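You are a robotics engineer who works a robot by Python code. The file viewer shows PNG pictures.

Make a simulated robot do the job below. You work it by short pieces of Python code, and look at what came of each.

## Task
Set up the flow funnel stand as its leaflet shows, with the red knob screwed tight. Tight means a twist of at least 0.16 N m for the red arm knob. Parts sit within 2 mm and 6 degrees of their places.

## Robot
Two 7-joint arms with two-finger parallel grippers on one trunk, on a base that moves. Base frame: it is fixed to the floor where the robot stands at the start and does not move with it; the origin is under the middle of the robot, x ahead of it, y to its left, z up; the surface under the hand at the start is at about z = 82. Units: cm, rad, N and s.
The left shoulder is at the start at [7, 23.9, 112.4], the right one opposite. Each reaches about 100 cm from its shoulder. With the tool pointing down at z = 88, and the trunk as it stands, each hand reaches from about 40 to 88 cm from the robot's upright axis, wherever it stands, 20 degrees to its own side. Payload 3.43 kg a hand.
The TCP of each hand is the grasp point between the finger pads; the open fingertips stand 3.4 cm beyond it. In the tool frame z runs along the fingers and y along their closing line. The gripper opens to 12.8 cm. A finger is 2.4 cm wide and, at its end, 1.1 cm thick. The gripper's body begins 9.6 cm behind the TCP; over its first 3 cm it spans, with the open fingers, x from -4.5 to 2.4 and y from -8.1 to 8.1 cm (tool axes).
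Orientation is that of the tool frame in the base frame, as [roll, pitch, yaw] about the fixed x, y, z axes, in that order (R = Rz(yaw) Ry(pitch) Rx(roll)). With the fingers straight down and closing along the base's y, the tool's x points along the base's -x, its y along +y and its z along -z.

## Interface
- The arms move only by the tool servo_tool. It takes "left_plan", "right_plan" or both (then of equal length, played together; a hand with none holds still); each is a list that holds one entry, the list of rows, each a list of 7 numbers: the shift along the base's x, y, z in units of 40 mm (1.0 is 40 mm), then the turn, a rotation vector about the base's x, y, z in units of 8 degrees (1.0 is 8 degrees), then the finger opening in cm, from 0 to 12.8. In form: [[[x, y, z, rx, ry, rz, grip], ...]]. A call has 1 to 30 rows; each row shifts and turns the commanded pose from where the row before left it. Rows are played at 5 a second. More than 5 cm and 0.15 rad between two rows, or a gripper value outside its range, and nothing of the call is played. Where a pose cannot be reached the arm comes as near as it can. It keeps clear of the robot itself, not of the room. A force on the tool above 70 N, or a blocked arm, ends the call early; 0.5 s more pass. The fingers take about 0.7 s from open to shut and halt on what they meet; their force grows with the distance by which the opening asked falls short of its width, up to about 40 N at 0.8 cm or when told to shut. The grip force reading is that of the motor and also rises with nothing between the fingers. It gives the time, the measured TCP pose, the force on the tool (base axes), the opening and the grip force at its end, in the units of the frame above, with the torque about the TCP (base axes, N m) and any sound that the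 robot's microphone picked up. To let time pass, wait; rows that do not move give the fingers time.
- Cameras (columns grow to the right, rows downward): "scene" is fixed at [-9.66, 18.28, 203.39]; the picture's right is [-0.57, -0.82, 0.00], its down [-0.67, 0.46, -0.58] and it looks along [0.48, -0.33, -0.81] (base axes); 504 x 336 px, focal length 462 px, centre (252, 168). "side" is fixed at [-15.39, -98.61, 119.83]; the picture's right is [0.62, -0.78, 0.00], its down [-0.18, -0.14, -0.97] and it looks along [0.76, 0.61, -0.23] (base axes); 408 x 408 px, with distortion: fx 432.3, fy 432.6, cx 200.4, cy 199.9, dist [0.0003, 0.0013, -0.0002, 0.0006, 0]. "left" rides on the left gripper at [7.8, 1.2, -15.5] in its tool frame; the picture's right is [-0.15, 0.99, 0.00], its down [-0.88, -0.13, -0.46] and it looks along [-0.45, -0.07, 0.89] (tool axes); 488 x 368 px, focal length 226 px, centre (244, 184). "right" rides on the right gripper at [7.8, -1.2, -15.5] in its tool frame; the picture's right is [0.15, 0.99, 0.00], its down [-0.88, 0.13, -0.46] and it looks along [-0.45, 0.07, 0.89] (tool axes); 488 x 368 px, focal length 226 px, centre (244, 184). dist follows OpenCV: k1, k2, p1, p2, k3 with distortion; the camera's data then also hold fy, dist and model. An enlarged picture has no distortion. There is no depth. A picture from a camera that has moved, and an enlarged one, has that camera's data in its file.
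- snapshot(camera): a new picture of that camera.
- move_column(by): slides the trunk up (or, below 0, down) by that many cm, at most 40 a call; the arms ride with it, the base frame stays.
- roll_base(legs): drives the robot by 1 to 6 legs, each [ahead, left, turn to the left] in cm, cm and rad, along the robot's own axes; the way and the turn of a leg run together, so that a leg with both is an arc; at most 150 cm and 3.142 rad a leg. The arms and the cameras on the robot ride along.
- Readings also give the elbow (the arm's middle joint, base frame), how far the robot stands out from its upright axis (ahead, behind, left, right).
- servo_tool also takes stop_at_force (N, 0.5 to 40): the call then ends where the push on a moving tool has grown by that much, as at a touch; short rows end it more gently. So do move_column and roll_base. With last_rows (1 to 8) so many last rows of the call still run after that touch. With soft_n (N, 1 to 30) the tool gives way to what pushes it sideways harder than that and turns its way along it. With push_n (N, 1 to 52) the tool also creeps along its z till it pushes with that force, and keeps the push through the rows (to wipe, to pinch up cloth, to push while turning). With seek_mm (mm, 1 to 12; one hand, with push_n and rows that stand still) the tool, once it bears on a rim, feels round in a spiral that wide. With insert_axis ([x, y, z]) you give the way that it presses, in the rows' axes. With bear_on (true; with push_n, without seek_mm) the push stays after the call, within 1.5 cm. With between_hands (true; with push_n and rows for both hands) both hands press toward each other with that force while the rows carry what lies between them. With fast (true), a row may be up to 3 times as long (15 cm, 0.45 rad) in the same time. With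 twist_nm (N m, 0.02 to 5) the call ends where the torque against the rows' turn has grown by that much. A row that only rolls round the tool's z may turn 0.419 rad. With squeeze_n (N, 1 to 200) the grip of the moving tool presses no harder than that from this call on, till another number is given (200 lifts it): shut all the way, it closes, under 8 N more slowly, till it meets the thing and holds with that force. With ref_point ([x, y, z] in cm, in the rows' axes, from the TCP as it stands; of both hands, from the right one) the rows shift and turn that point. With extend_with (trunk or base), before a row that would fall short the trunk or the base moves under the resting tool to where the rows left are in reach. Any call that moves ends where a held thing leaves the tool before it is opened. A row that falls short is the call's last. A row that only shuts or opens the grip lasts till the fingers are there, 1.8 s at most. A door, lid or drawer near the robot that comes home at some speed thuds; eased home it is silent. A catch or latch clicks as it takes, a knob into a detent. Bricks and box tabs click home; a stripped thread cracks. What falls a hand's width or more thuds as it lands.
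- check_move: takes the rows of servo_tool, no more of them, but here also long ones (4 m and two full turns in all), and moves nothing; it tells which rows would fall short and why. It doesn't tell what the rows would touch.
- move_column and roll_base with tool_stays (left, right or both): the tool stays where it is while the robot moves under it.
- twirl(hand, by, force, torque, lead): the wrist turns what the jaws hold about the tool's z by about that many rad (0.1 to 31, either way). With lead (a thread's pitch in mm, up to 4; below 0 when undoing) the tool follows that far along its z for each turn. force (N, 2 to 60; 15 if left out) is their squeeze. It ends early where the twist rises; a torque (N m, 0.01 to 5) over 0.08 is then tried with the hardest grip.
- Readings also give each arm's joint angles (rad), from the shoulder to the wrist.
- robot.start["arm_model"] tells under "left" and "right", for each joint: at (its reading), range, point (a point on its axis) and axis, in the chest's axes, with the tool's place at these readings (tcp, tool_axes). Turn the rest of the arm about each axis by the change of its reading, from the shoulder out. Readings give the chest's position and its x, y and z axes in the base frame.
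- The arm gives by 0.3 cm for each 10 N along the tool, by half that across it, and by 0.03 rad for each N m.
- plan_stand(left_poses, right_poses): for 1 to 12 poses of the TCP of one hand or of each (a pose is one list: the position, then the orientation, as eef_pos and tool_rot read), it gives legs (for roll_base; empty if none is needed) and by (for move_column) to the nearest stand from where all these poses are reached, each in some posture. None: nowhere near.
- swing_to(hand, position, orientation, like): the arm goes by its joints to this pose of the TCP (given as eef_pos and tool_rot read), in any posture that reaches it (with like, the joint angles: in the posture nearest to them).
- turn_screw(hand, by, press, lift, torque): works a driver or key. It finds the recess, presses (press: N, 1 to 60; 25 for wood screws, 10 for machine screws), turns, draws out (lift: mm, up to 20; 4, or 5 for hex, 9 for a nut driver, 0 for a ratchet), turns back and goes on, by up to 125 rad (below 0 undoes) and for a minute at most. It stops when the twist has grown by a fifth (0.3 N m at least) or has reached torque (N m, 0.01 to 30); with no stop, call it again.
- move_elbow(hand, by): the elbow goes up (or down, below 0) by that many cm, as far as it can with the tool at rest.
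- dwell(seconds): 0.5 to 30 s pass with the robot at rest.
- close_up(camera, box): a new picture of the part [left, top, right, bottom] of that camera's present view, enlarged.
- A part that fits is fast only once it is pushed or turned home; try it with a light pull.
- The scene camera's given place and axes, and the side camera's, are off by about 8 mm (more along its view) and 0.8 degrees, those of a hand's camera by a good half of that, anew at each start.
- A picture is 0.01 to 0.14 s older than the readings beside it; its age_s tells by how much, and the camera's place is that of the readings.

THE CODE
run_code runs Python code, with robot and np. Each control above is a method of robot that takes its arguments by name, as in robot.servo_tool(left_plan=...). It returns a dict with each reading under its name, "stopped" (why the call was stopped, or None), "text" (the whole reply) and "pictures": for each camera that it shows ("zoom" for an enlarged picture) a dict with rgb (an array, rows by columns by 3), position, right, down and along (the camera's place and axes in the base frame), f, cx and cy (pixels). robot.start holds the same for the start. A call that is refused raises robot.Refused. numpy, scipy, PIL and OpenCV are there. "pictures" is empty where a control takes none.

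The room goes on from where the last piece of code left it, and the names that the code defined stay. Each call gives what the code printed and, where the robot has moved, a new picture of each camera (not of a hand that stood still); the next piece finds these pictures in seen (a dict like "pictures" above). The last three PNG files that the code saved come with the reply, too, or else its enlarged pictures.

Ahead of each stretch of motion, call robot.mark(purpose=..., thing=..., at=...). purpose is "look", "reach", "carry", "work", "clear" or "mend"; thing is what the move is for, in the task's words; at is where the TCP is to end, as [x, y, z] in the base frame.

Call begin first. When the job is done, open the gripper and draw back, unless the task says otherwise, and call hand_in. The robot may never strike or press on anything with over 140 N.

Request:
begin()

```text
The code runs in /workdir/runs/start0.
time_s: 0.0
left_eef_pos: [57.26, 1.95, 111.39]
left_tool_rot: [3.14, -0.003, 3.141]
left_force: [-0.9, 0.5, 0.0]
left_moment: [-0.02, 0.0, 0.0]
left_opening: 12.84
left_grip_force: 0.1
left_joint angles: [1.812, 0.272, -1.29, 1.573, -1.326, 1.906, -1.766]
left_elbow: [47.45, 32.58, 123.36]
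right_eef_pos: [41.89, -43.36, 108.6]
right_tool_rot: [3.139, -0.002, -3.141]
right_force: [-0.5, 0.2, 0.5]
right_moment: [-0.01, 0.04, 0.03]
right_opening: 12.77
right_grip_force: 0.0
right_joint angles: [-0.113, 2.084, 0.337, 2.108, -1.033, 1.473, -2.513]
right_elbow: [12.46, -60.47, 133.8]
trunk travel left (down, up): [-60.4, 33.6]
robot x, y, heading: [0.1, -0.16, 0.004]
stands out: [62.0, 29.9, 39.8, 69.7]
chest position: [0.26, -0.13, 112.39]
chest axes: [[1.0, 0.0, -0.0035], [0.0, 1.0, 0.0015], [0.0035, -0.0015, 1.0]]
at 0 s; pictures: scene, right, left, side
```

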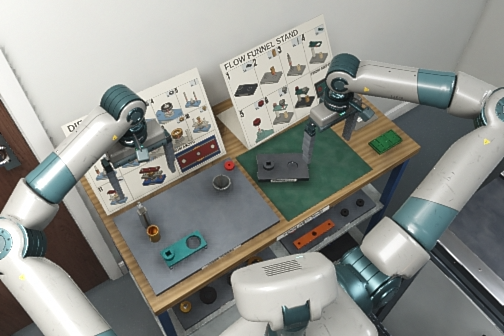

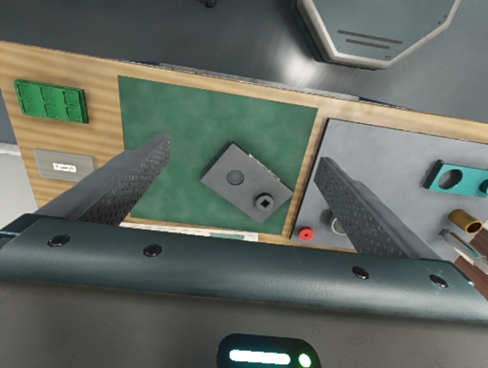

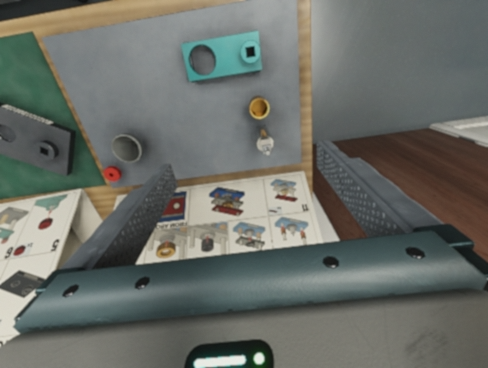

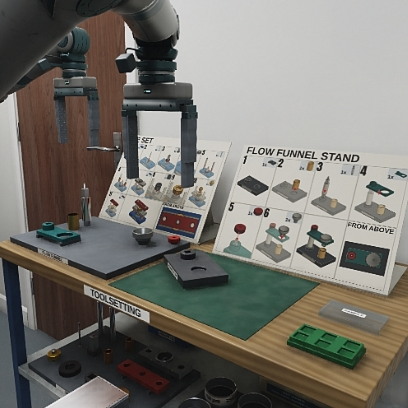

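```python
from PIL import Image
def save(p,name,scale=1):
    im=Image.fromarray(np.asarray(p['rgb']).astype(np.uint8))
    if scale!=1: im=im.resize((int(im.width*scale),int(im.height*scale)),Image.LANCZOS)
    im.save(name)
def cu(cam,box,name,scale=1):
    r=robot.close_up(camera=cam,box=box)
    p=r['pictures']['zoom']; save(p,name,scale); return p
p=cu('side',[220,135,408,305],'a.png',2)
print(p['rgb'].shape, {k:v for k,v in p.items() if k!='rgb'})
p=cu('scene',[215,10,345,150],'b.png',2)
print(robot.start.keys())
print(robot.start['arm_model'])
```

```text
(408, 408, 3) {'position': array([-15.39, -98.61, 119.83]), 'right': array([ 0.6229, -0.7823,  0.    ]), 'down': array([-0.1788, -0.1424, -0.9735]), 'along': array([ 0.7616,  0.6064, -0.2285]), 'f': 939.0, 'cx': -42.7, 'cy': 160.3, 'age_s': 0.093}
dict_keys(['stopped', 'text', 'time_s', 'left_eef_pos', 'left_tool_rot', 'left_force', 'left_moment', 'left_opening', 'left_grip_force', 'left_joint angles', 'left_elbow', 'right_eef_pos', 'right_tool_rot', 'right_force', 'right_moment', 'right_opening', 'right_grip_force', 'right_joint angles', 'right_elbow', 'trunk travel left (down, up)', 'robot x, y, heading', 'stands out', 'chest position', 'chest axes', 'pictures', 'arm_model'])
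{'left': {'at': [1.81235, 0.27175, -1.29032, 1.57202, -1.3261, 1.90642, -1.76662], 'range': [[-1.15192, 2.96706], [-0.40143, 2.56563], [-2.56563, 2.56563], [0.03491, 2.51327], [-2.86234, 2.86234], [-2.00713, 2.00713], [-3.00197, 3.00197]], 'point': [[6.61, 16.5, 0.03], [6.61, 24.12, 0.02], [18.62, 27.57, 3.02], [47.24, 32.61, 11.1], [52.26, 23.52, 15.44], [56.42, 2.34, 23.05], [56.45, 2.33, 17.55]], 'axis': [[0.0, -1.0, 0.0015], [-0.2426, 0.0015, 0.9701], [-0.9345, -0.2688, -0.2332], [0.3052, -0.2681, -0.9138], [-0.182, 0.9254, -0.3323], [0.9808, 0.1947, 0.0053], [-0.0058, 0.002, 1.0]], 'slides': [False, False, False, False, False, False, False], 'tcp': [56.56, 2.29, -0.55], 'tool_axes': [[-1.0, -0.0001, -0.0058], [-0.0001, 1.0, -0.002], [0.0058, -0.002, -1.0]]}, 'right': {'at': [-0.1131, 2.08392, 0.33755, 2.10836, -1.03289, 1.47393, -2.51293], 'range': [[-1.15192, 2.96706], [-0.40143, 2.56563], [-2.56563, 2.56563], [0.03491, 2.51327], [-2.86234, 2.86234], [-2.00713, 2.00713], [-3.00197, 3.00197]], 'point': [[6.61, -16.16, 0.08], [6.61, -23.77, 0.1], [7.3, -34.96, 6.38], [12.08, -60.53, 21.65], [22.52, -56.39, 22.33], [40.95, -42.99, 20.2], [40.98, -43.0, 14.7]], 'axis': [[0.0, -1.0, 0.0015], [-0.994, 0.0002, 0.1094], [0.0537, -0.8705, 0.4892], [-0.2392, 0.4645, 0.8527], [0.8052, 0.5856, -0.0931], [-0.5885, 0.8085, -0.0046], [0.0057, -0.0016, -1.0]], 'slides': [False, False, False, False, False, False, False], 'tcp': [41.08, -43.02, -3.4], 'tool_axes': [[-1.0, -0.0006, -0.0057], [-0.0006, 1.0, -0.0016], [0.0057, -0.0016, -1.0]]}}
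at 0 s; pictures: a.png, b.png
```

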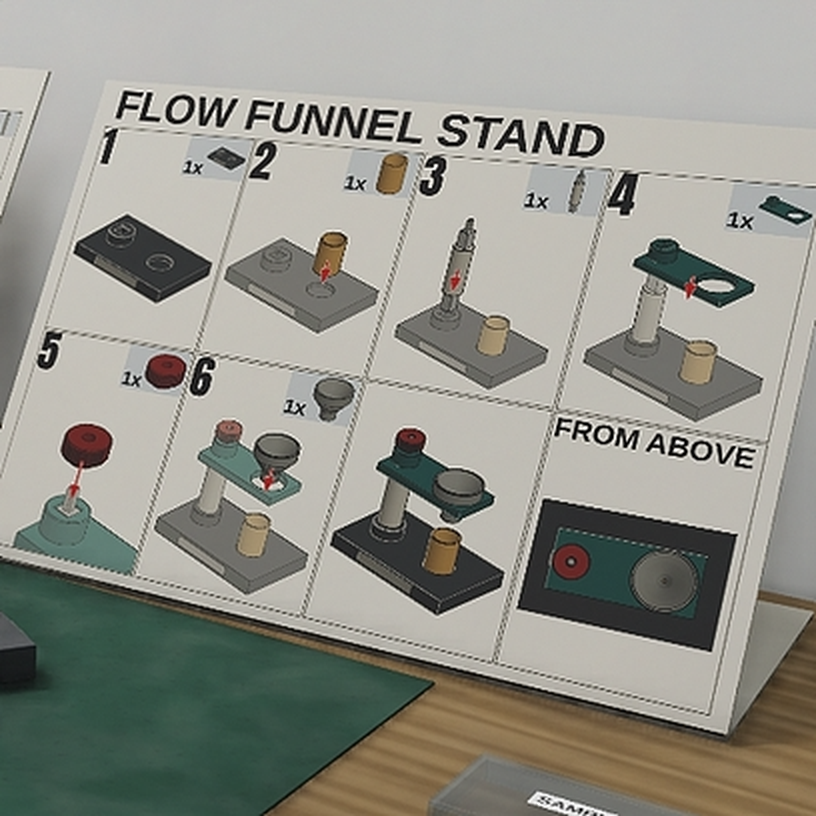

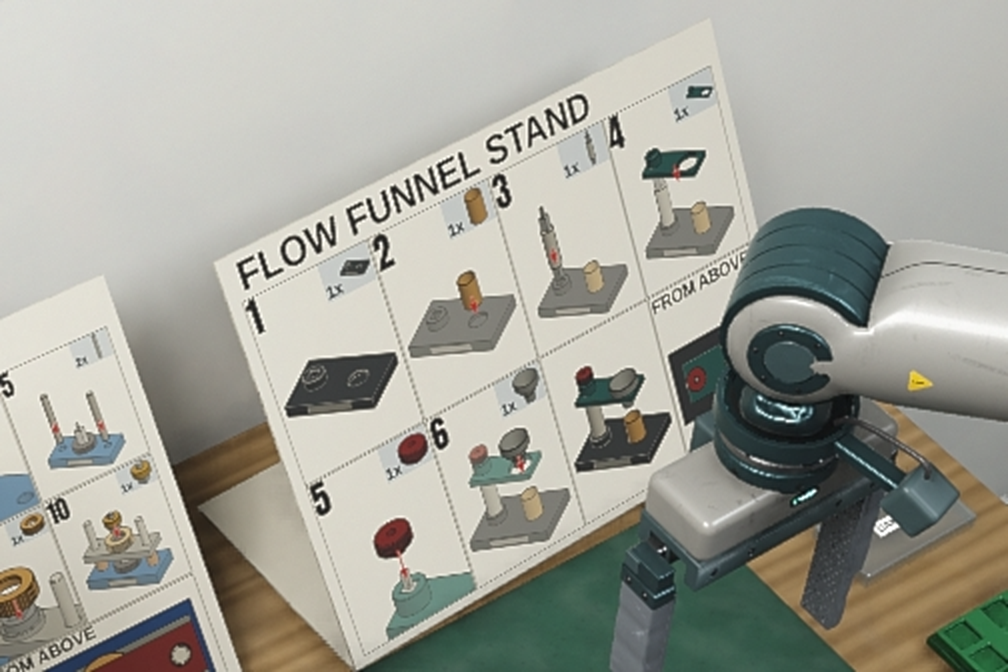

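```python
p=cu('side',[268,160,340,232],'a.png',2.2)
p=cu('side',[335,165,408,238],'b.png',2.2)
p=cu('side',[220,200,300,280],'c.png',2.2)
```

```text
at 0 s; pictures: a.png, b.png, c.png
```

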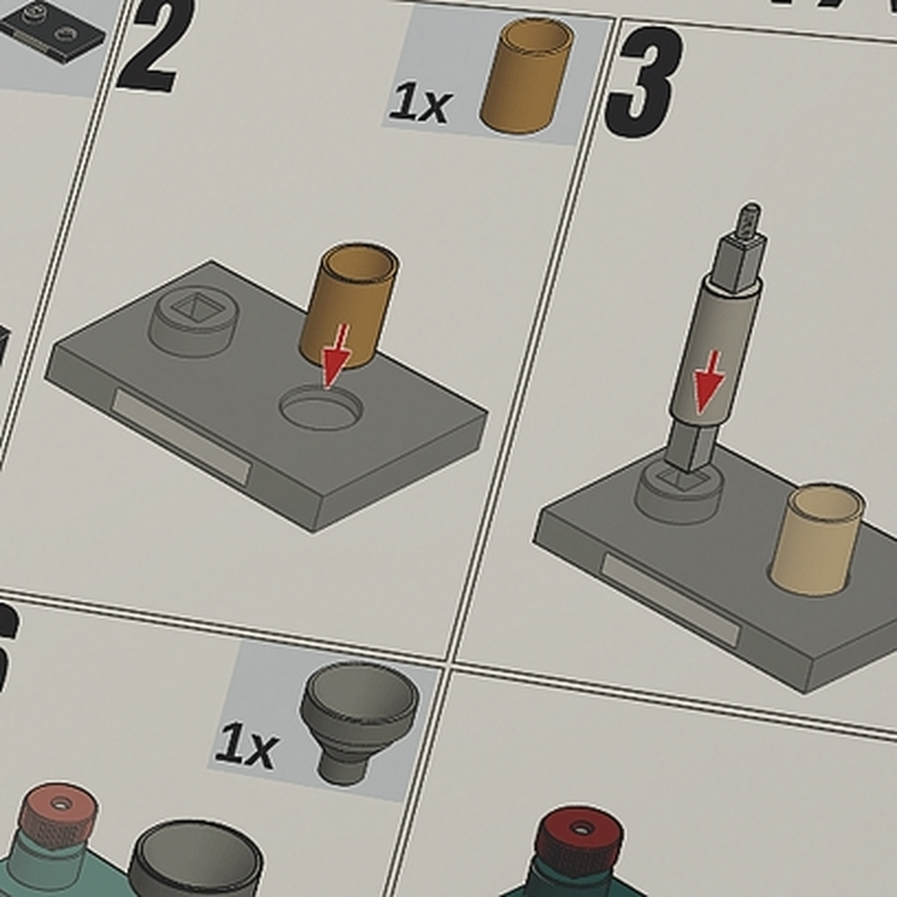

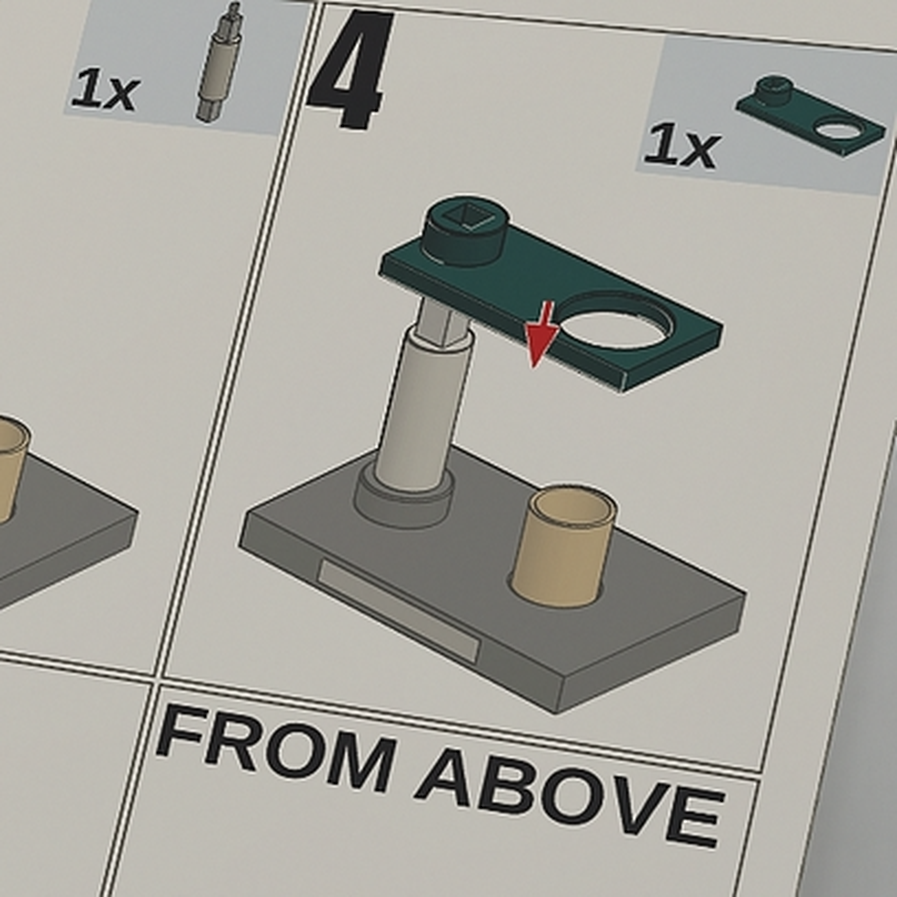

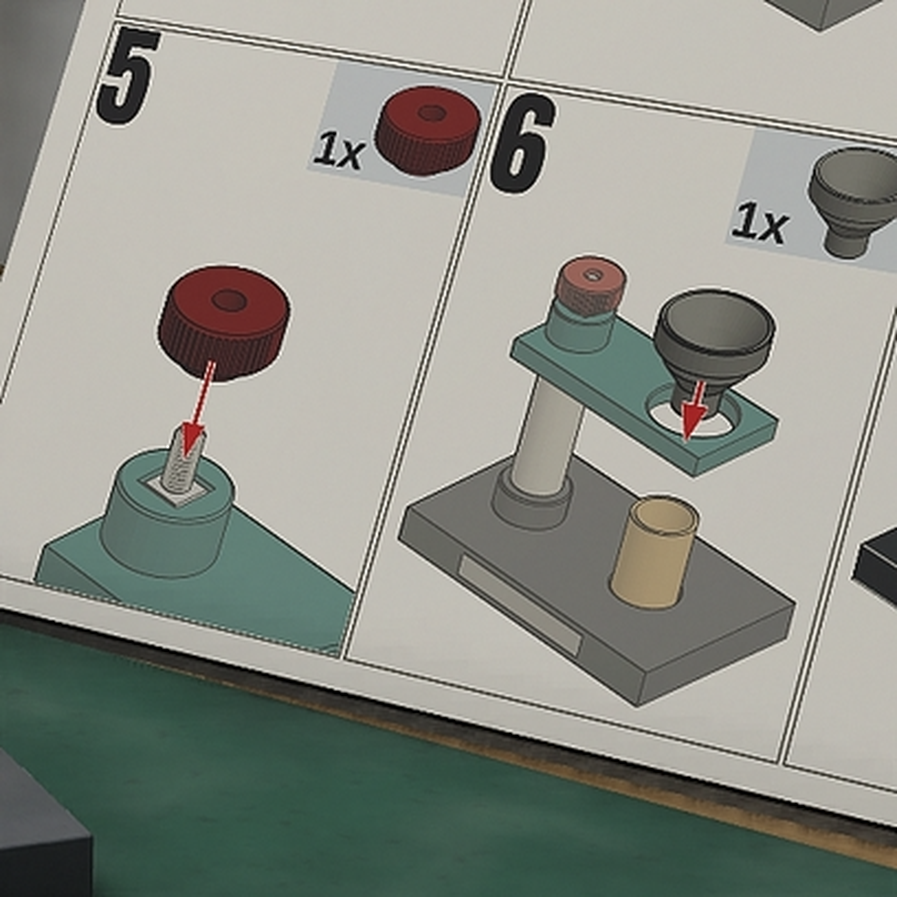

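```python
p=cu('side',[30,175,110,255],'a.png',2.2)
p=cu('side',[125,210,235,300],'b.png',2.2)
p=cu('scene',[120,190,225,275],'c.png',2)
```

```text
at 0 s; pictures: a.png, b.png, c.png
```

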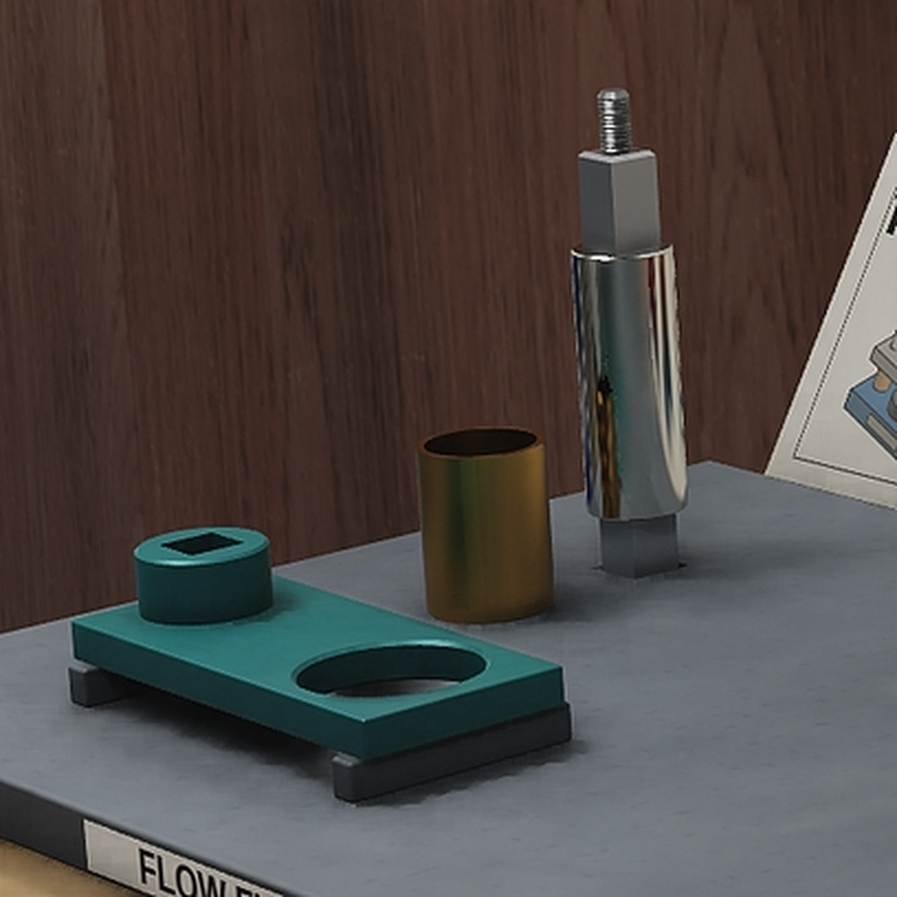

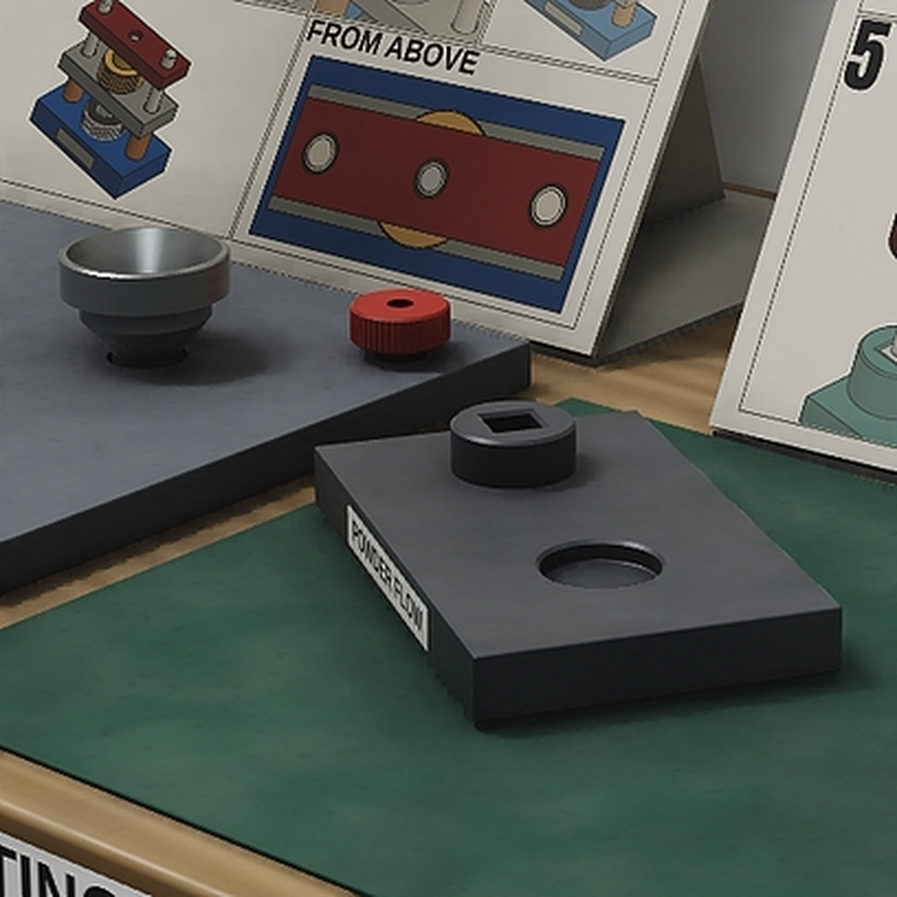

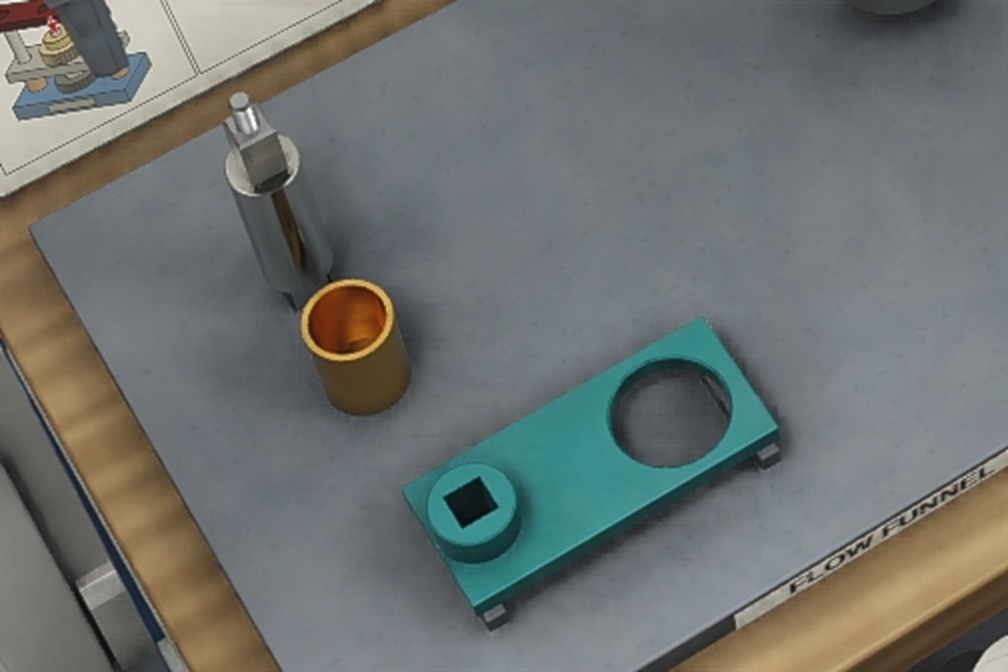

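```python
p=cu('left',[170,20,310,170],'a.png',2)
p=cu('left',[85,120,165,195],'b.png',2)
p=cu('right',[190,135,300,230],'c.png',2)
```

```text
at 0 s; pictures: a.png, b.png, c.png
```

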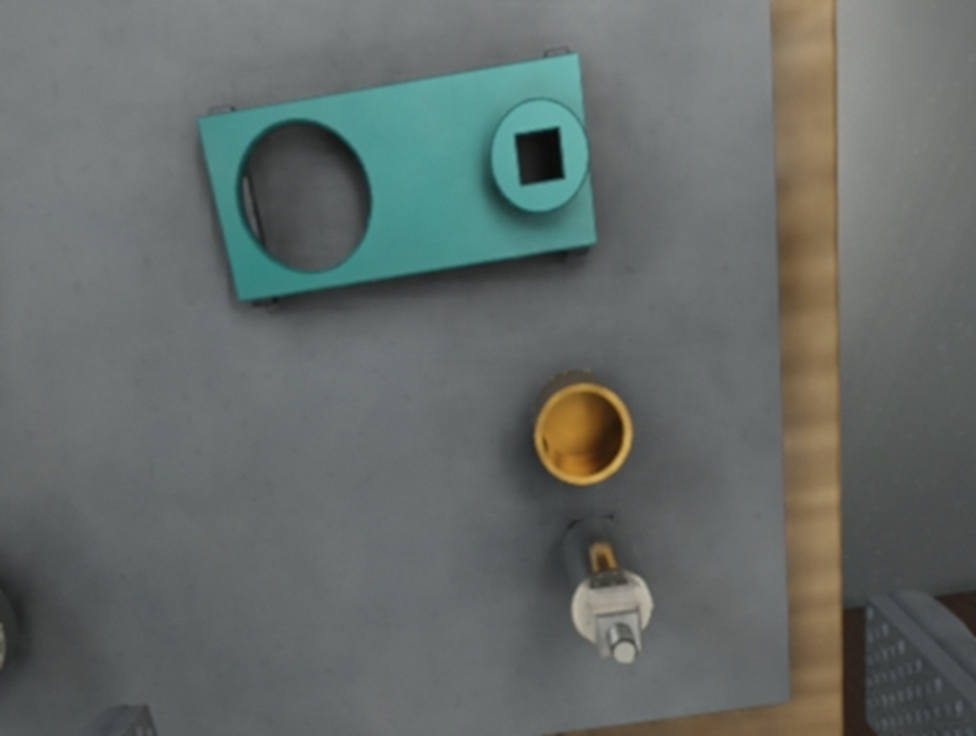

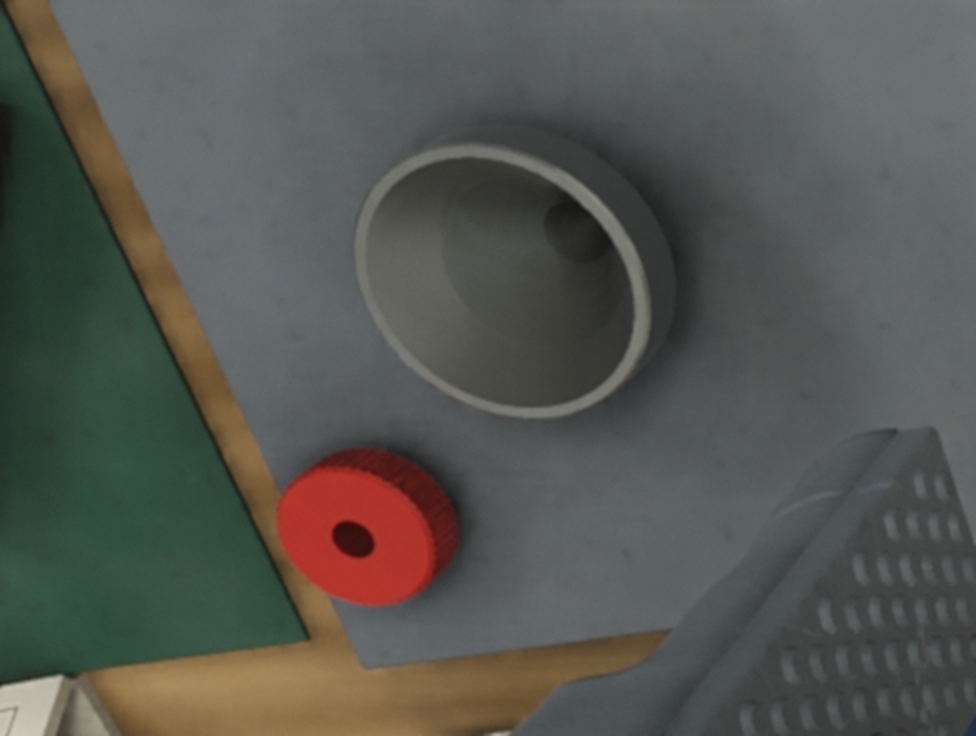

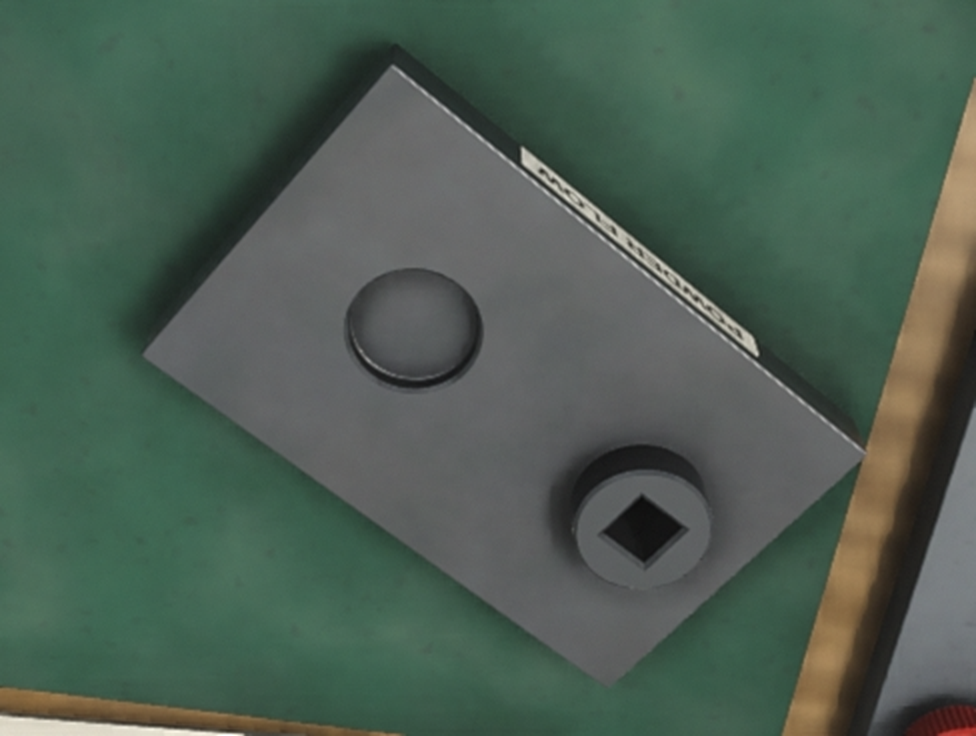

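```python
import cv2
from scipy.spatial.transform import Rotation as Rot
from scipy.optimize import least_squares
np.set_printoptions(precision=3,suppress=True,linewidth=150)
Z={}
def zoom(key,cam,box,name=None,scale=2):
    r=robot.close_up(camera=cam,box=box); p=dict(r['pictures']['zoom']); p['cam']=cam; p['scale']=scale
    Z[key]=p
    if name: save(p,name,scale)
    return p
def ray(p,uv):
    d=np.array(p['along'])+np.array(p['right'])*(uv[0]-p['cx'])/p['f']+np.array(p['down'])*(uv[1]-p['cy'])/p['f']
    return np.array(p['position'],float),d/np.linalg.norm(d)
def proj(p,P):
    P=np.asarray(P,float)-np.array(p['position'])
    z=P@np.array(p['along'])
    return np.stack([p['cx']+p['f']*(P@np.array(p['right']))/z,p['cy']+p['f']*(P@np.array(p['down']))/z],-1)
def onz(p,uv,z):
    o,d=ray(p,uv); return o+d*(z-o[2])/d[2]
def tri(obs):
    A=np.zeros((3,3));b=np.zeros(3)
    for p,uv in obs:
        o,d=ray(p,uv);M=np.eye(3)-np.outer(d,d);A+=M;b+=M@o
    P=np.linalg.solve(A,b)
    return P,[float(np.linalg.norm(np.cross(P-ray(p,uv)[0],ray(p,uv)[1]))) for p,uv in obs]
zoom('sc_base','scene',[205,135,315,208],'a.png')
zoom('l_base','left',[0,90,150,203],'b.png')
zoom('r_parts','right',[380,145,488,275],'c.png')
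for k in Z: print(k,{a:b for a,b in Z[k].items() if a!='rgb'},Z[k]['rgb'].shape)
for k,v in robot.start['pictures'].items(): print(k,{a:b for a,b in v.items() if a!='rgb'})
```

```text
sc_base {'position': array([ -9.66,  18.28, 203.39]), 'right': array([-0.567, -0.824,  0.   ]), 'down': array([-0.671,  0.462, -0.58 ]), 'along': array([ 0.478, -0.329, -0.815]), 'f': 2114.9, 'cx': 215.3, 'cy': 152.0, 'age_s': 0.074, 'cam': 'scene', 'scale': 2} (336, 504, 3)
l_base {'position': array([ 49.68,   2.92, 126.75]), 'right': array([ 0.147,  0.989, -0.001]), 'down': array([ 0.881, -0.13 ,  0.455]), 'along': array([ 0.45 , -0.067, -0.891]), 'f': 735.5, 'cx': 793.8, 'cy': 306.0, 'age_s': 0.02, 'cam': 'left', 'scale': 2} (368, 488, 3)
r_parts {'position': array([ 34.04, -44.6 , 124.07]), 'right': array([-0.149,  0.989,  0.001]), 'down': array([0.881, 0.132, 0.454]), 'along': array([ 0.449,  0.069, -0.891]), 'f': 640.0, 'cx': -202.7, 'cy': 110.4, 'age_s': 0.014, 'cam': 'right', 'scale': 2} (368, 488, 3)
scene {'position': array([ -9.66,  18.28, 203.39]), 'right': array([-0.567, -0.824,  0.   ]), 'down': array([-0.671,  0.462, -0.58 ]), 'along': array([ 0.478, -0.329, -0.815]), 'f': 461.6, 'cx': 252.0, 'cy': 168.0, 'age_s': 0.074}
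right {'position': array([ 34.04, -44.6 , 124.07]), 'right': array([-0.149,  0.989,  0.001]), 'down': array([0.881, 0.132, 0.454]), 'along': array([ 0.449,  0.069, -0.891]), 'f': 226.1, 'cx': 244.0, 'cy': 184.0, 'age_s': 0.014}
left {'position': array([ 49.68,   2.92, 126.75]), 'right': array([ 0.147,  0.989, -0.001]), 'down': array([ 0.881, -0.13 ,  0.455]), 'along': array([ 0.45 , -0.067, -0.891]), 'f': 226.1, 'cx': 244.0, 'cy': 184.0, 'age_s': 0.02}
side {'position': array([-15.39, -98.61, 119.83]), 'right': array([ 0.623, -0.782,  0.   ]), 'down': array([-0.179, -0.142, -0.974]), 'along': array([ 0.762,  0.606, -0.229]), 'f': 432.3, 'cx': 200.4, 'cy': 199.9, 'fy': 432.6, 'dist': array([ 0.   ,  0.001, -0.   ,  0.001,  0.   ]), 'model': 'radial', 'age_s': 0.093}
at 0 s; pictures: a.png, b.png, c.png
```

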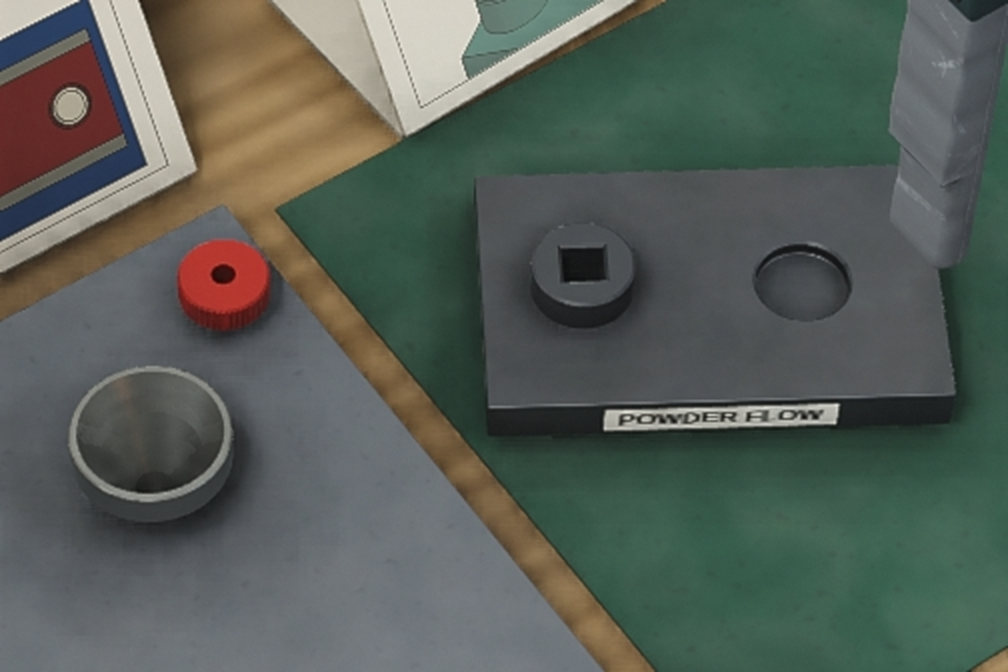

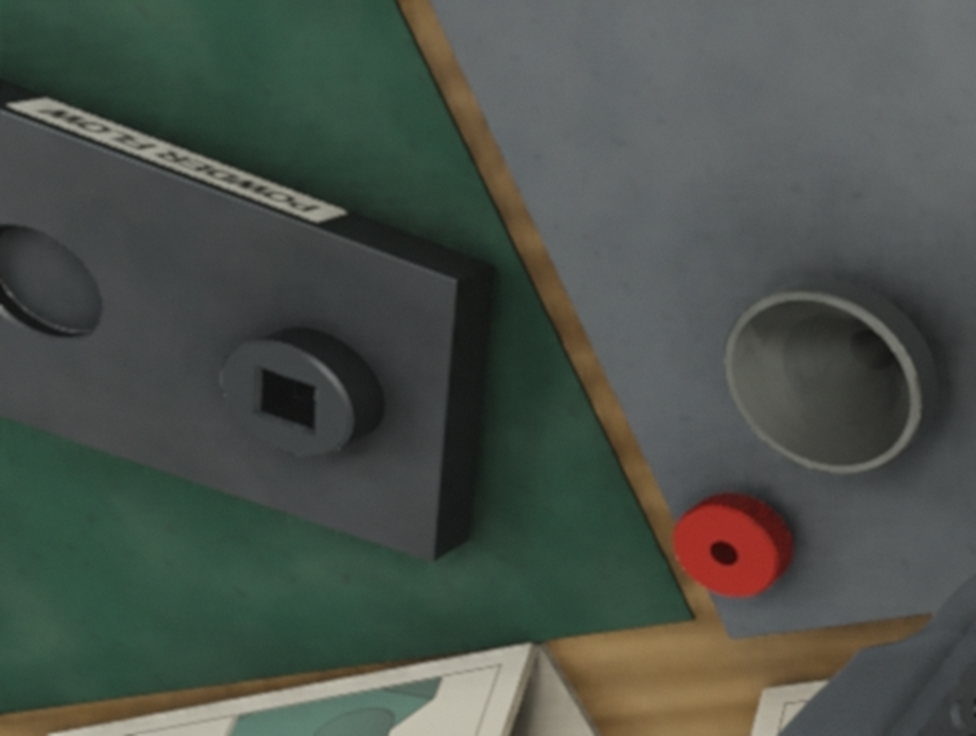

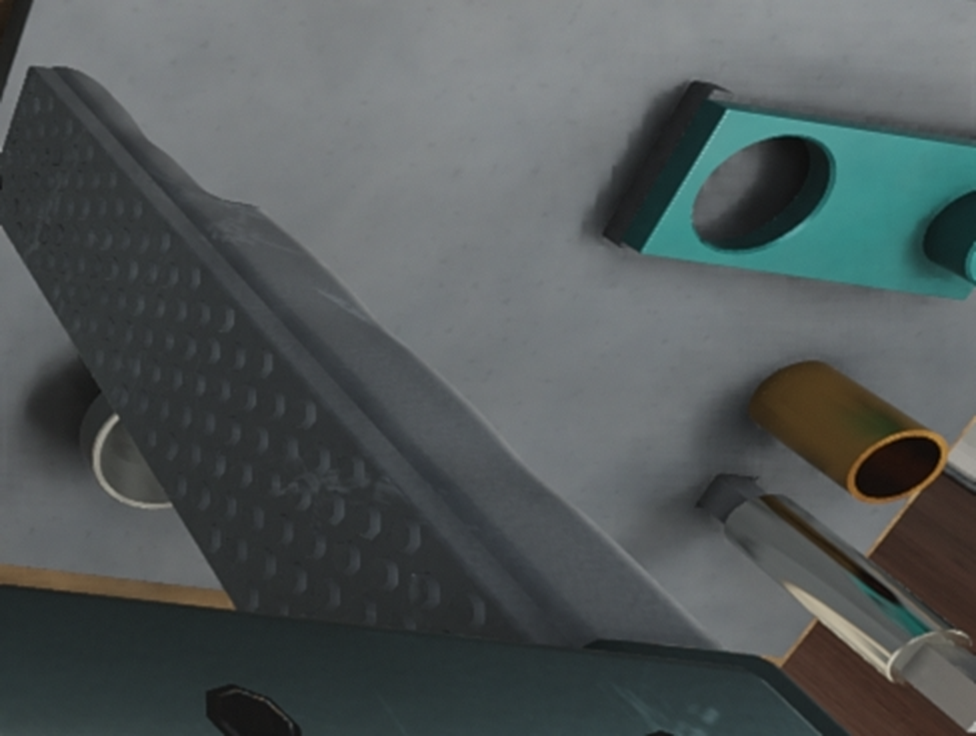

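```python
zoom('sd_base','side',[125,210,235,300],None,2.2)
zoom('sd_parts','side',[30,175,110,255],None,2.2)
zoom('sc_parts','scene',[120,190,225,275])
zoom('l_parts','left',[170,20,310,170])
zoom('r_base','right',[190,135,300,230])
OBS={
'sd_base':dict(B1=(315,447),B2=(474,658),B3=(842,605),B4=(636,411),boss=(513,423),rec=(601,565),knob=(399,303),fun=(145,251),T1=(529,340),M1=(569,398)),
'sc_base':dict(B1=(488,407),B2=(955,396),B4=(475,177),boss=(583,263),rec=(802,282),knob=(223,273),fun=(151,434),T1=(224,205),M1=(276,209)),
'r_base':dict(B1=(865,453),B2=(393,66),B3=(143,355),B4=(610,687),boss=(642,531),rec=(414,330)),
'l_base':dict(B1=(457,280),B4=(435,559),boss=(286,397),knob=(723,552),fun=(823,382),T1=(732,638),M1=(693,619)),
'sd_parts':dict(A1=(72,619),A2=(364,720),A3=(563,666),ab=(202,543),cup=(481,443),tip=(613,91),T2=(709,461)),
'sc_parts':dict(A1=(475,607),A2=(779,428),A3=(703,317),A4=(402,491),ab=(470,502),cup=(347,320),tip=(239,100),T2=(30,228)),
'l_parts':dict(A1=(578,54),A2=(198,119),A3=(238,301),A4=(596,242),ab=(540,156),cup=(584,434),tip=(624,651),T2=(790,701)),
'r_parts':dict(A2=(727,108),A3=(640,252),A4=(967,298),cup=(897,466)),
}
names=sorted({n for o in OBS.values() for n in o})
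P0={}
for n in names:
    P,e=tri([(Z[k],np.array(o[n])/Z[k]['scale']) for k,o in OBS.items() if n in o]); P0[n]=P
    print(n,P,np.round(e,2))
cams=['side','scene','left','right']
def corr(p,x):
    R=Rot.from_rotvec(x[3:6]).as_matrix(); q=dict(p)
    q['position']=np.array(p['position'])+x[:3]
    for a in ('right','down','along'): q[a]=R@np.array(p[a])
    return q
def res(x):
    r=[]
    C={c:x[6*i:6*i+6] for i,c in enumerate(cams)}
    PP={n:x[24+3*i:27+3*i] for i,n in enumerate(names)}
    for k,o in OBS.items():
        q=corr(Z[k],C[Z[k]['cam']])
        for n,uv in o.items(): r+=list((proj(q,PP[n])*q['scale']-uv)/1.5)
    for c in cams:
        s=1 if c in('side','scene') else 0.55
        r+=list(C[c][:3]/(0.55*s))+list(C[c][3:]/(np.radians(0.5)*s))
    for g in (['B1','B2','B3','B4','rec'],['A1','A2','A3','A4'],['T1','T2']):
        zs=np.array([PP[n][2] for n in g]); r+=list((zs-zs.mean())/0.03)
    return np.array(r)
x0=np.concatenate([np.zeros(24)]+[P0[n] for n in names])
s=least_squares(res,x0,loss='soft_l1')
cov=np.linalg.inv(s.jac.T@s.jac); sd=np.sqrt(np.diag(cov))
for i,c in enumerate(cams): print(c,s.x[6*i:6*i+3],np.degrees(s.x[6*i+3:6*i+6]))
PP={n:s.x[24+3*i:27+3*i] for i,n in enumerate(names)}
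for i,n in enumerate(names): print(n,PP[n],sd[24+3*i:27+3*i])
print(np.round(s.fun,1))
d=lambda a,b:np.linalg.norm(PP[a]-PP[b])
print(d('B1','B2'),d('B3','B4'),d('B1','B4'),d('B2','B3'),d('A1','A2'),d('A3','A4'),d('A1','A4'),d('A2','A3'))
```

```text
A1 [45.163  6.921 84.79 ] [0.01 1.11 1.1 ]
A2 [44.814 -5.344 84.941] [0.23 1.23 1.08 0.66]
A3 [50.215 -5.392 84.901] [0.24 1.23 1.13 0.58]
A4 [50.166  6.981 84.939] [1.17 1.16 0.55]
B1 [ 55.727 -30.601  83.412] [0.14 1.3  0.57 1.02]
B2 [ 47.378 -43.977  82.736] [0.41 0.88 1.01]
B3 [ 54.942 -50.145  83.745] [0.02 0.02]
B4 [ 64.217 -35.919  83.324] [0.15 1.27 0.47 0.96]
M1 [ 68.322 -29.876  81.498] [0.37 1.13 1.08]
T1 [ 68.642 -27.887  82.91 ] [0.34 1.11 1.04]
T2 [69.278 13.37  82.321] [0.2  0.97 1.08]
ab [47.868  5.325 86.434] [0.06 1.14 1.13]
boss [ 58.096 -36.249  84.781] [0.14 1.3  0.55 0.97]
cup [56.021  5.716 87.207] [0.21 1.13 1.11 0.58]
fun [ 59.719 -19.393  86.466] [0.32 1.11 1.06]
knob [ 64.957 -25.578  84.705] [0.37 1.12 1.07]
rec [ 54.366 -42.559  82.596] [0.45 0.78 0.94]
tip [61.157  5.734 95.561] [0.12 1.   1.05]
side [-0.077 -0.221  0.198] [ 0.042 -0.248  0.066]
scene [-0.025 -0.536 -0.085] [-0.7    0.204 -0.111]
left [-0.281  0.174  0.171] [-0.014  0.004 -0.128]
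right [ 0.379  0.028 -0.224] [ 0.019 -0.135 -0.183]
A1 [44.644  5.986 85.55 ] [0.367 0.289 0.343]
A2 [44.545 -6.178 85.544] [0.357 0.26  0.342]
A3 [49.878 -6.252 85.54 ] [0.368 0.262 0.343]
A4 [49.919  5.968 85.538] [0.379 0.292 0.345]
B1 [ 55.262 -31.313  84.111] [0.377 0.243 0.354]
B2 [ 46.726 -44.78   84.098] [0.355 0.245 0.353]
B3 [ 55.142 -50.107  84.117] [0.38  0.261 0.356]
B4 [ 63.649 -36.563  84.089] [0.402 0.253 0.358]
M1 [ 67.684 -30.728  82.099] [0.417 0.258 0.373]
T1 [ 68.011 -28.728  83.504] [0.416 0.259 0.367]
T2 [68.242 12.174 83.504] [0.446 0.328 0.369]
ab [47.307  4.405 87.183] [0.369 0.285 0.341]
boss [ 57.589 -36.906  85.503] [0.383 0.246 0.354]
cup [55.595  4.727 87.916] [0.389 0.29  0.343]
fun [ 59.133 -20.246  86.995] [0.385 0.25  0.347]
knob [ 64.342 -26.433  85.261] [0.401 0.252 0.358]
rec [ 53.467 -43.413  84.095] [0.373 0.248 0.355]
tip [60.367  4.816 96.404] [0.395 0.289 0.322]
[ 0.7  0.   0.  -0.1 -0.1  1.2 -0.6 -0.4  0.4 -0.8 -0.5 -0.   0.4 -0.4 -0.7  0.5 -0.2  0.5  0.7 -0.4  1.   0.2 -0.3 -0.4 -0.3  0.2  0.7  0.3  0.5
 -0.2  0.2  0.8 -0.2 -0.4 -0.9 -0.1 -0.3  0.3  0.3  0.1  0.  -0.4  0.1  0.3 -0.3 -0.2  0.2 -0.5 -0.   0.4  0.6 -0.2 -0.5  0.7  0.5  0.2  0.1  0.1
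 -0.2  0.2 -0.7  0.1 -0.  -0.6  0.   0.5 -0.1  0.1 -0.2 -0.3  0.1 -0.3  0.1  0.1  0.5 -0.3 -0.6  0.2 -0.6 -0.4 -0.3 -0.3  0.2 -0.7 -0.  -0.7  0.7
  0.8  0.1  0.5  0.   0.8 -0.3 -0.5 -0.2 -0.3 -0.1 -0.6  0.6 -0.5  0.2 -0.3  0.2  0.4 -0.2  0.4  0.  -0.1 -0.4  0.2 -0.2  0.3 -0.5  0.   0.1 -0.1
  0.3  0.1 -0.1 -0.4  0.4  0.1 -0.5  0.1 -0.  -1.  -0.2 -1.4  0.4 -0.2 -0.9  0.6  0.6 -0.   0.  -0.5  1.3  0.1 -0.7  0.1 -0.5 -0.7  0.3 -0.1  0.5
 -0.4 -0.2  0.2  0.  -0.1 -0.2 -0.   0. ]
15.943840499171117 15.993897643044322 9.894924327152836 9.960351703951071 12.1642468607101 12.219450530075468 5.274263134712378 5.3333744931832
at 0 s; pictures: 018_zoom.png, 019_zoom.png, 020_zoom.png
```

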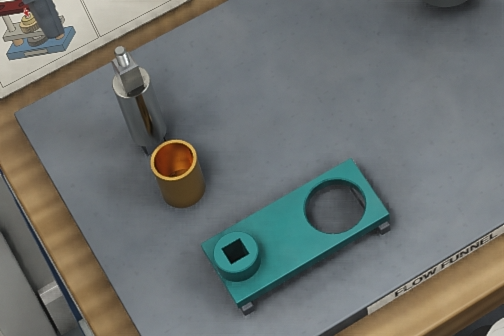

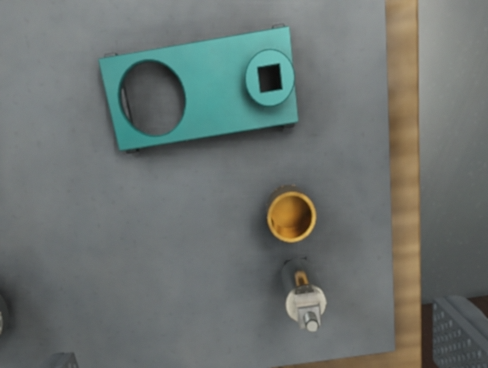

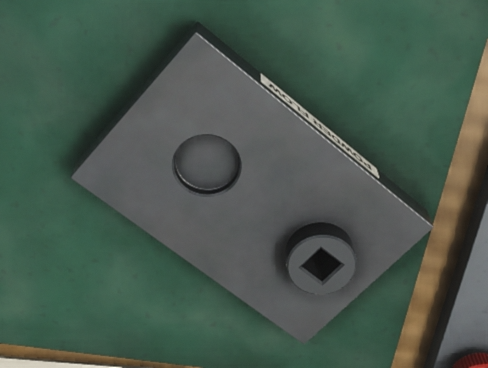

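```python
CC={c:s.x[6*i:6*i+6].copy() for i,c in enumerate(cams)}
zoom('sd_rf','side',[118,115,204,201],'a.png',2.2)
zoom('r_f1','right',[120,120,200,180],'b.png',2)
zoom('r_f2','right',[295,145,375,205],'c.png',2)
```

```text
at 0 s; pictures: a.png, b.png, c.png
```

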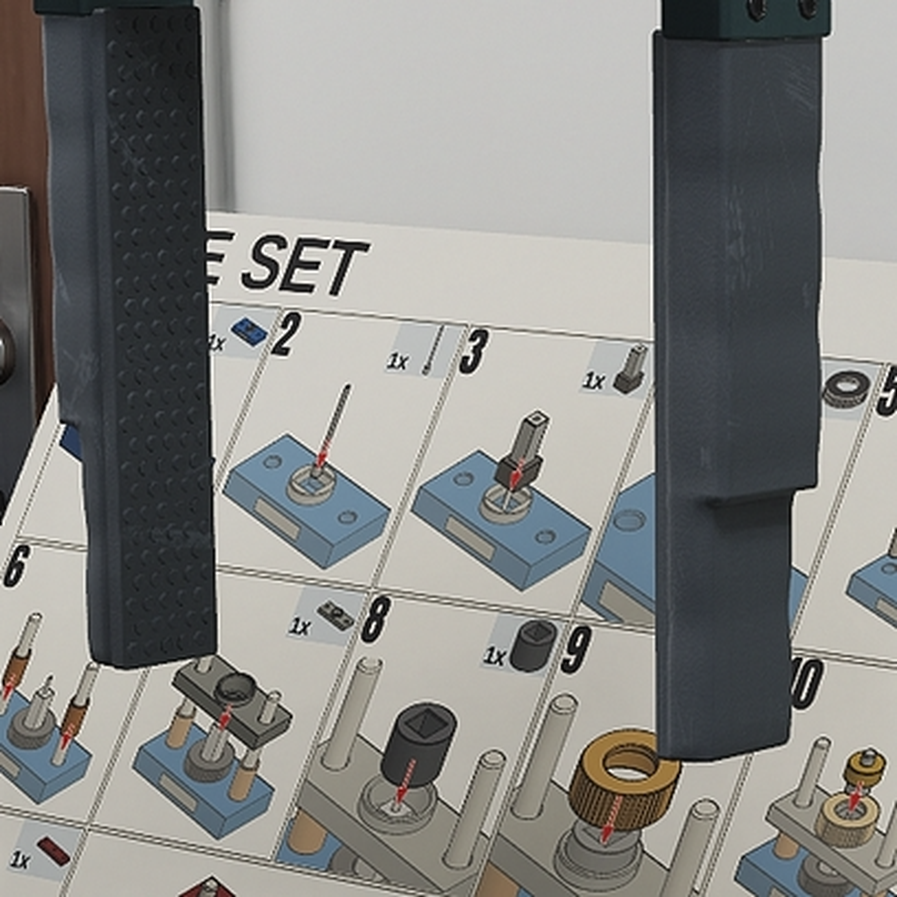

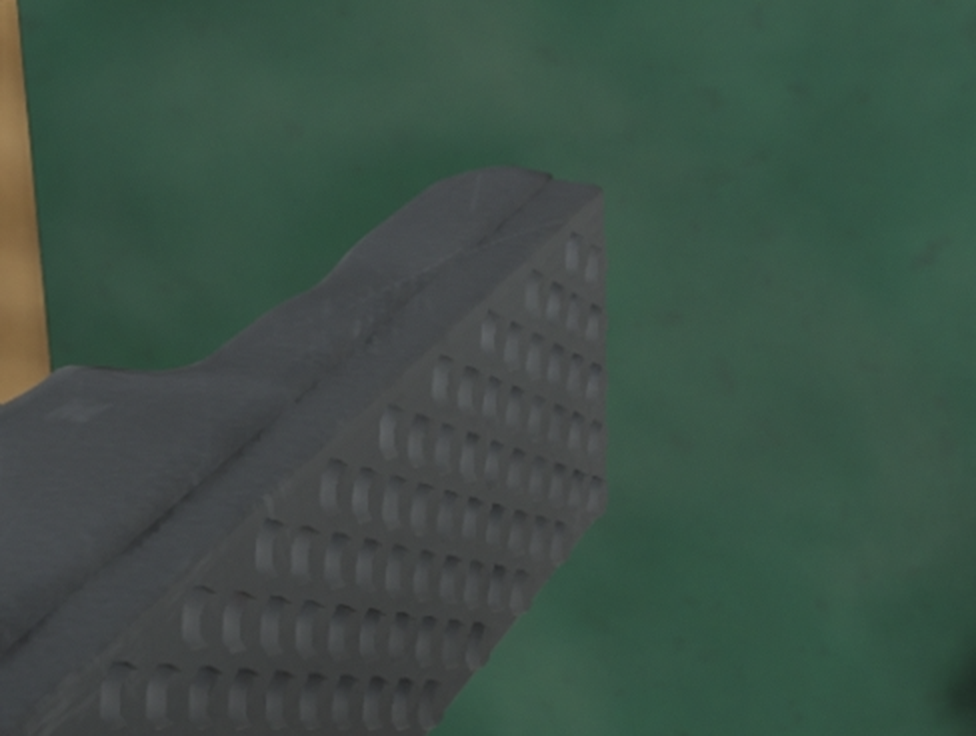

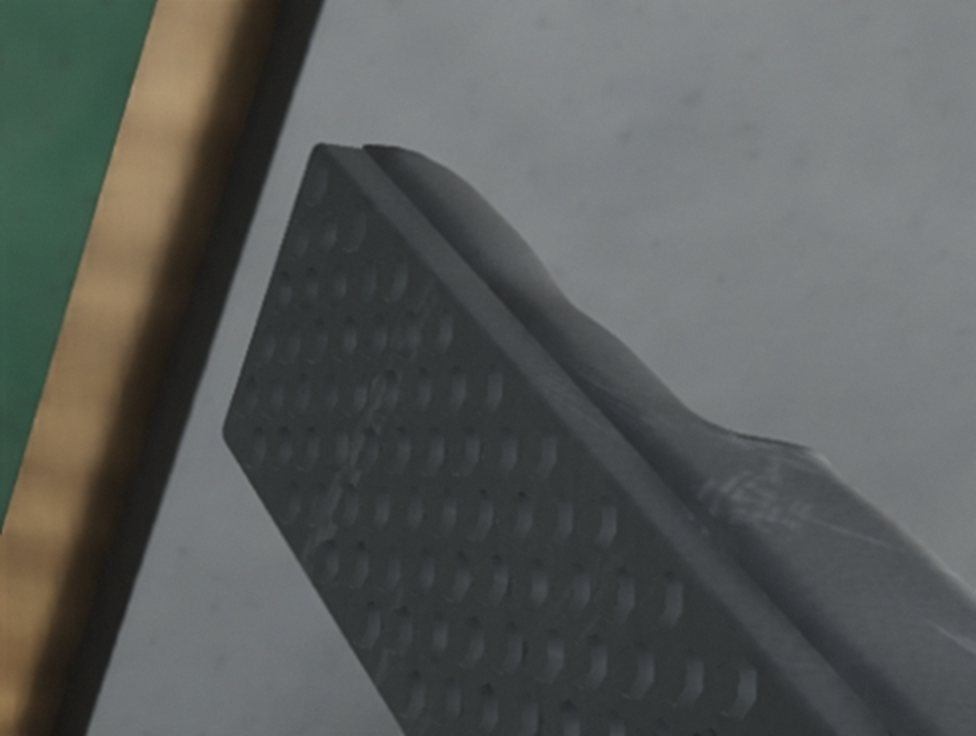

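```python
zoom('sc_rf','scene',[280,105,376,169],'a.png',2)
zoom('sd_lf','side',[44,90,112,158],'b.png',2.2)
zoom('sd_knob','side',[126,205,194,273],'c.png',2.2)
```

```text
at 0 s; pictures: a.png, b.png, c.png
```

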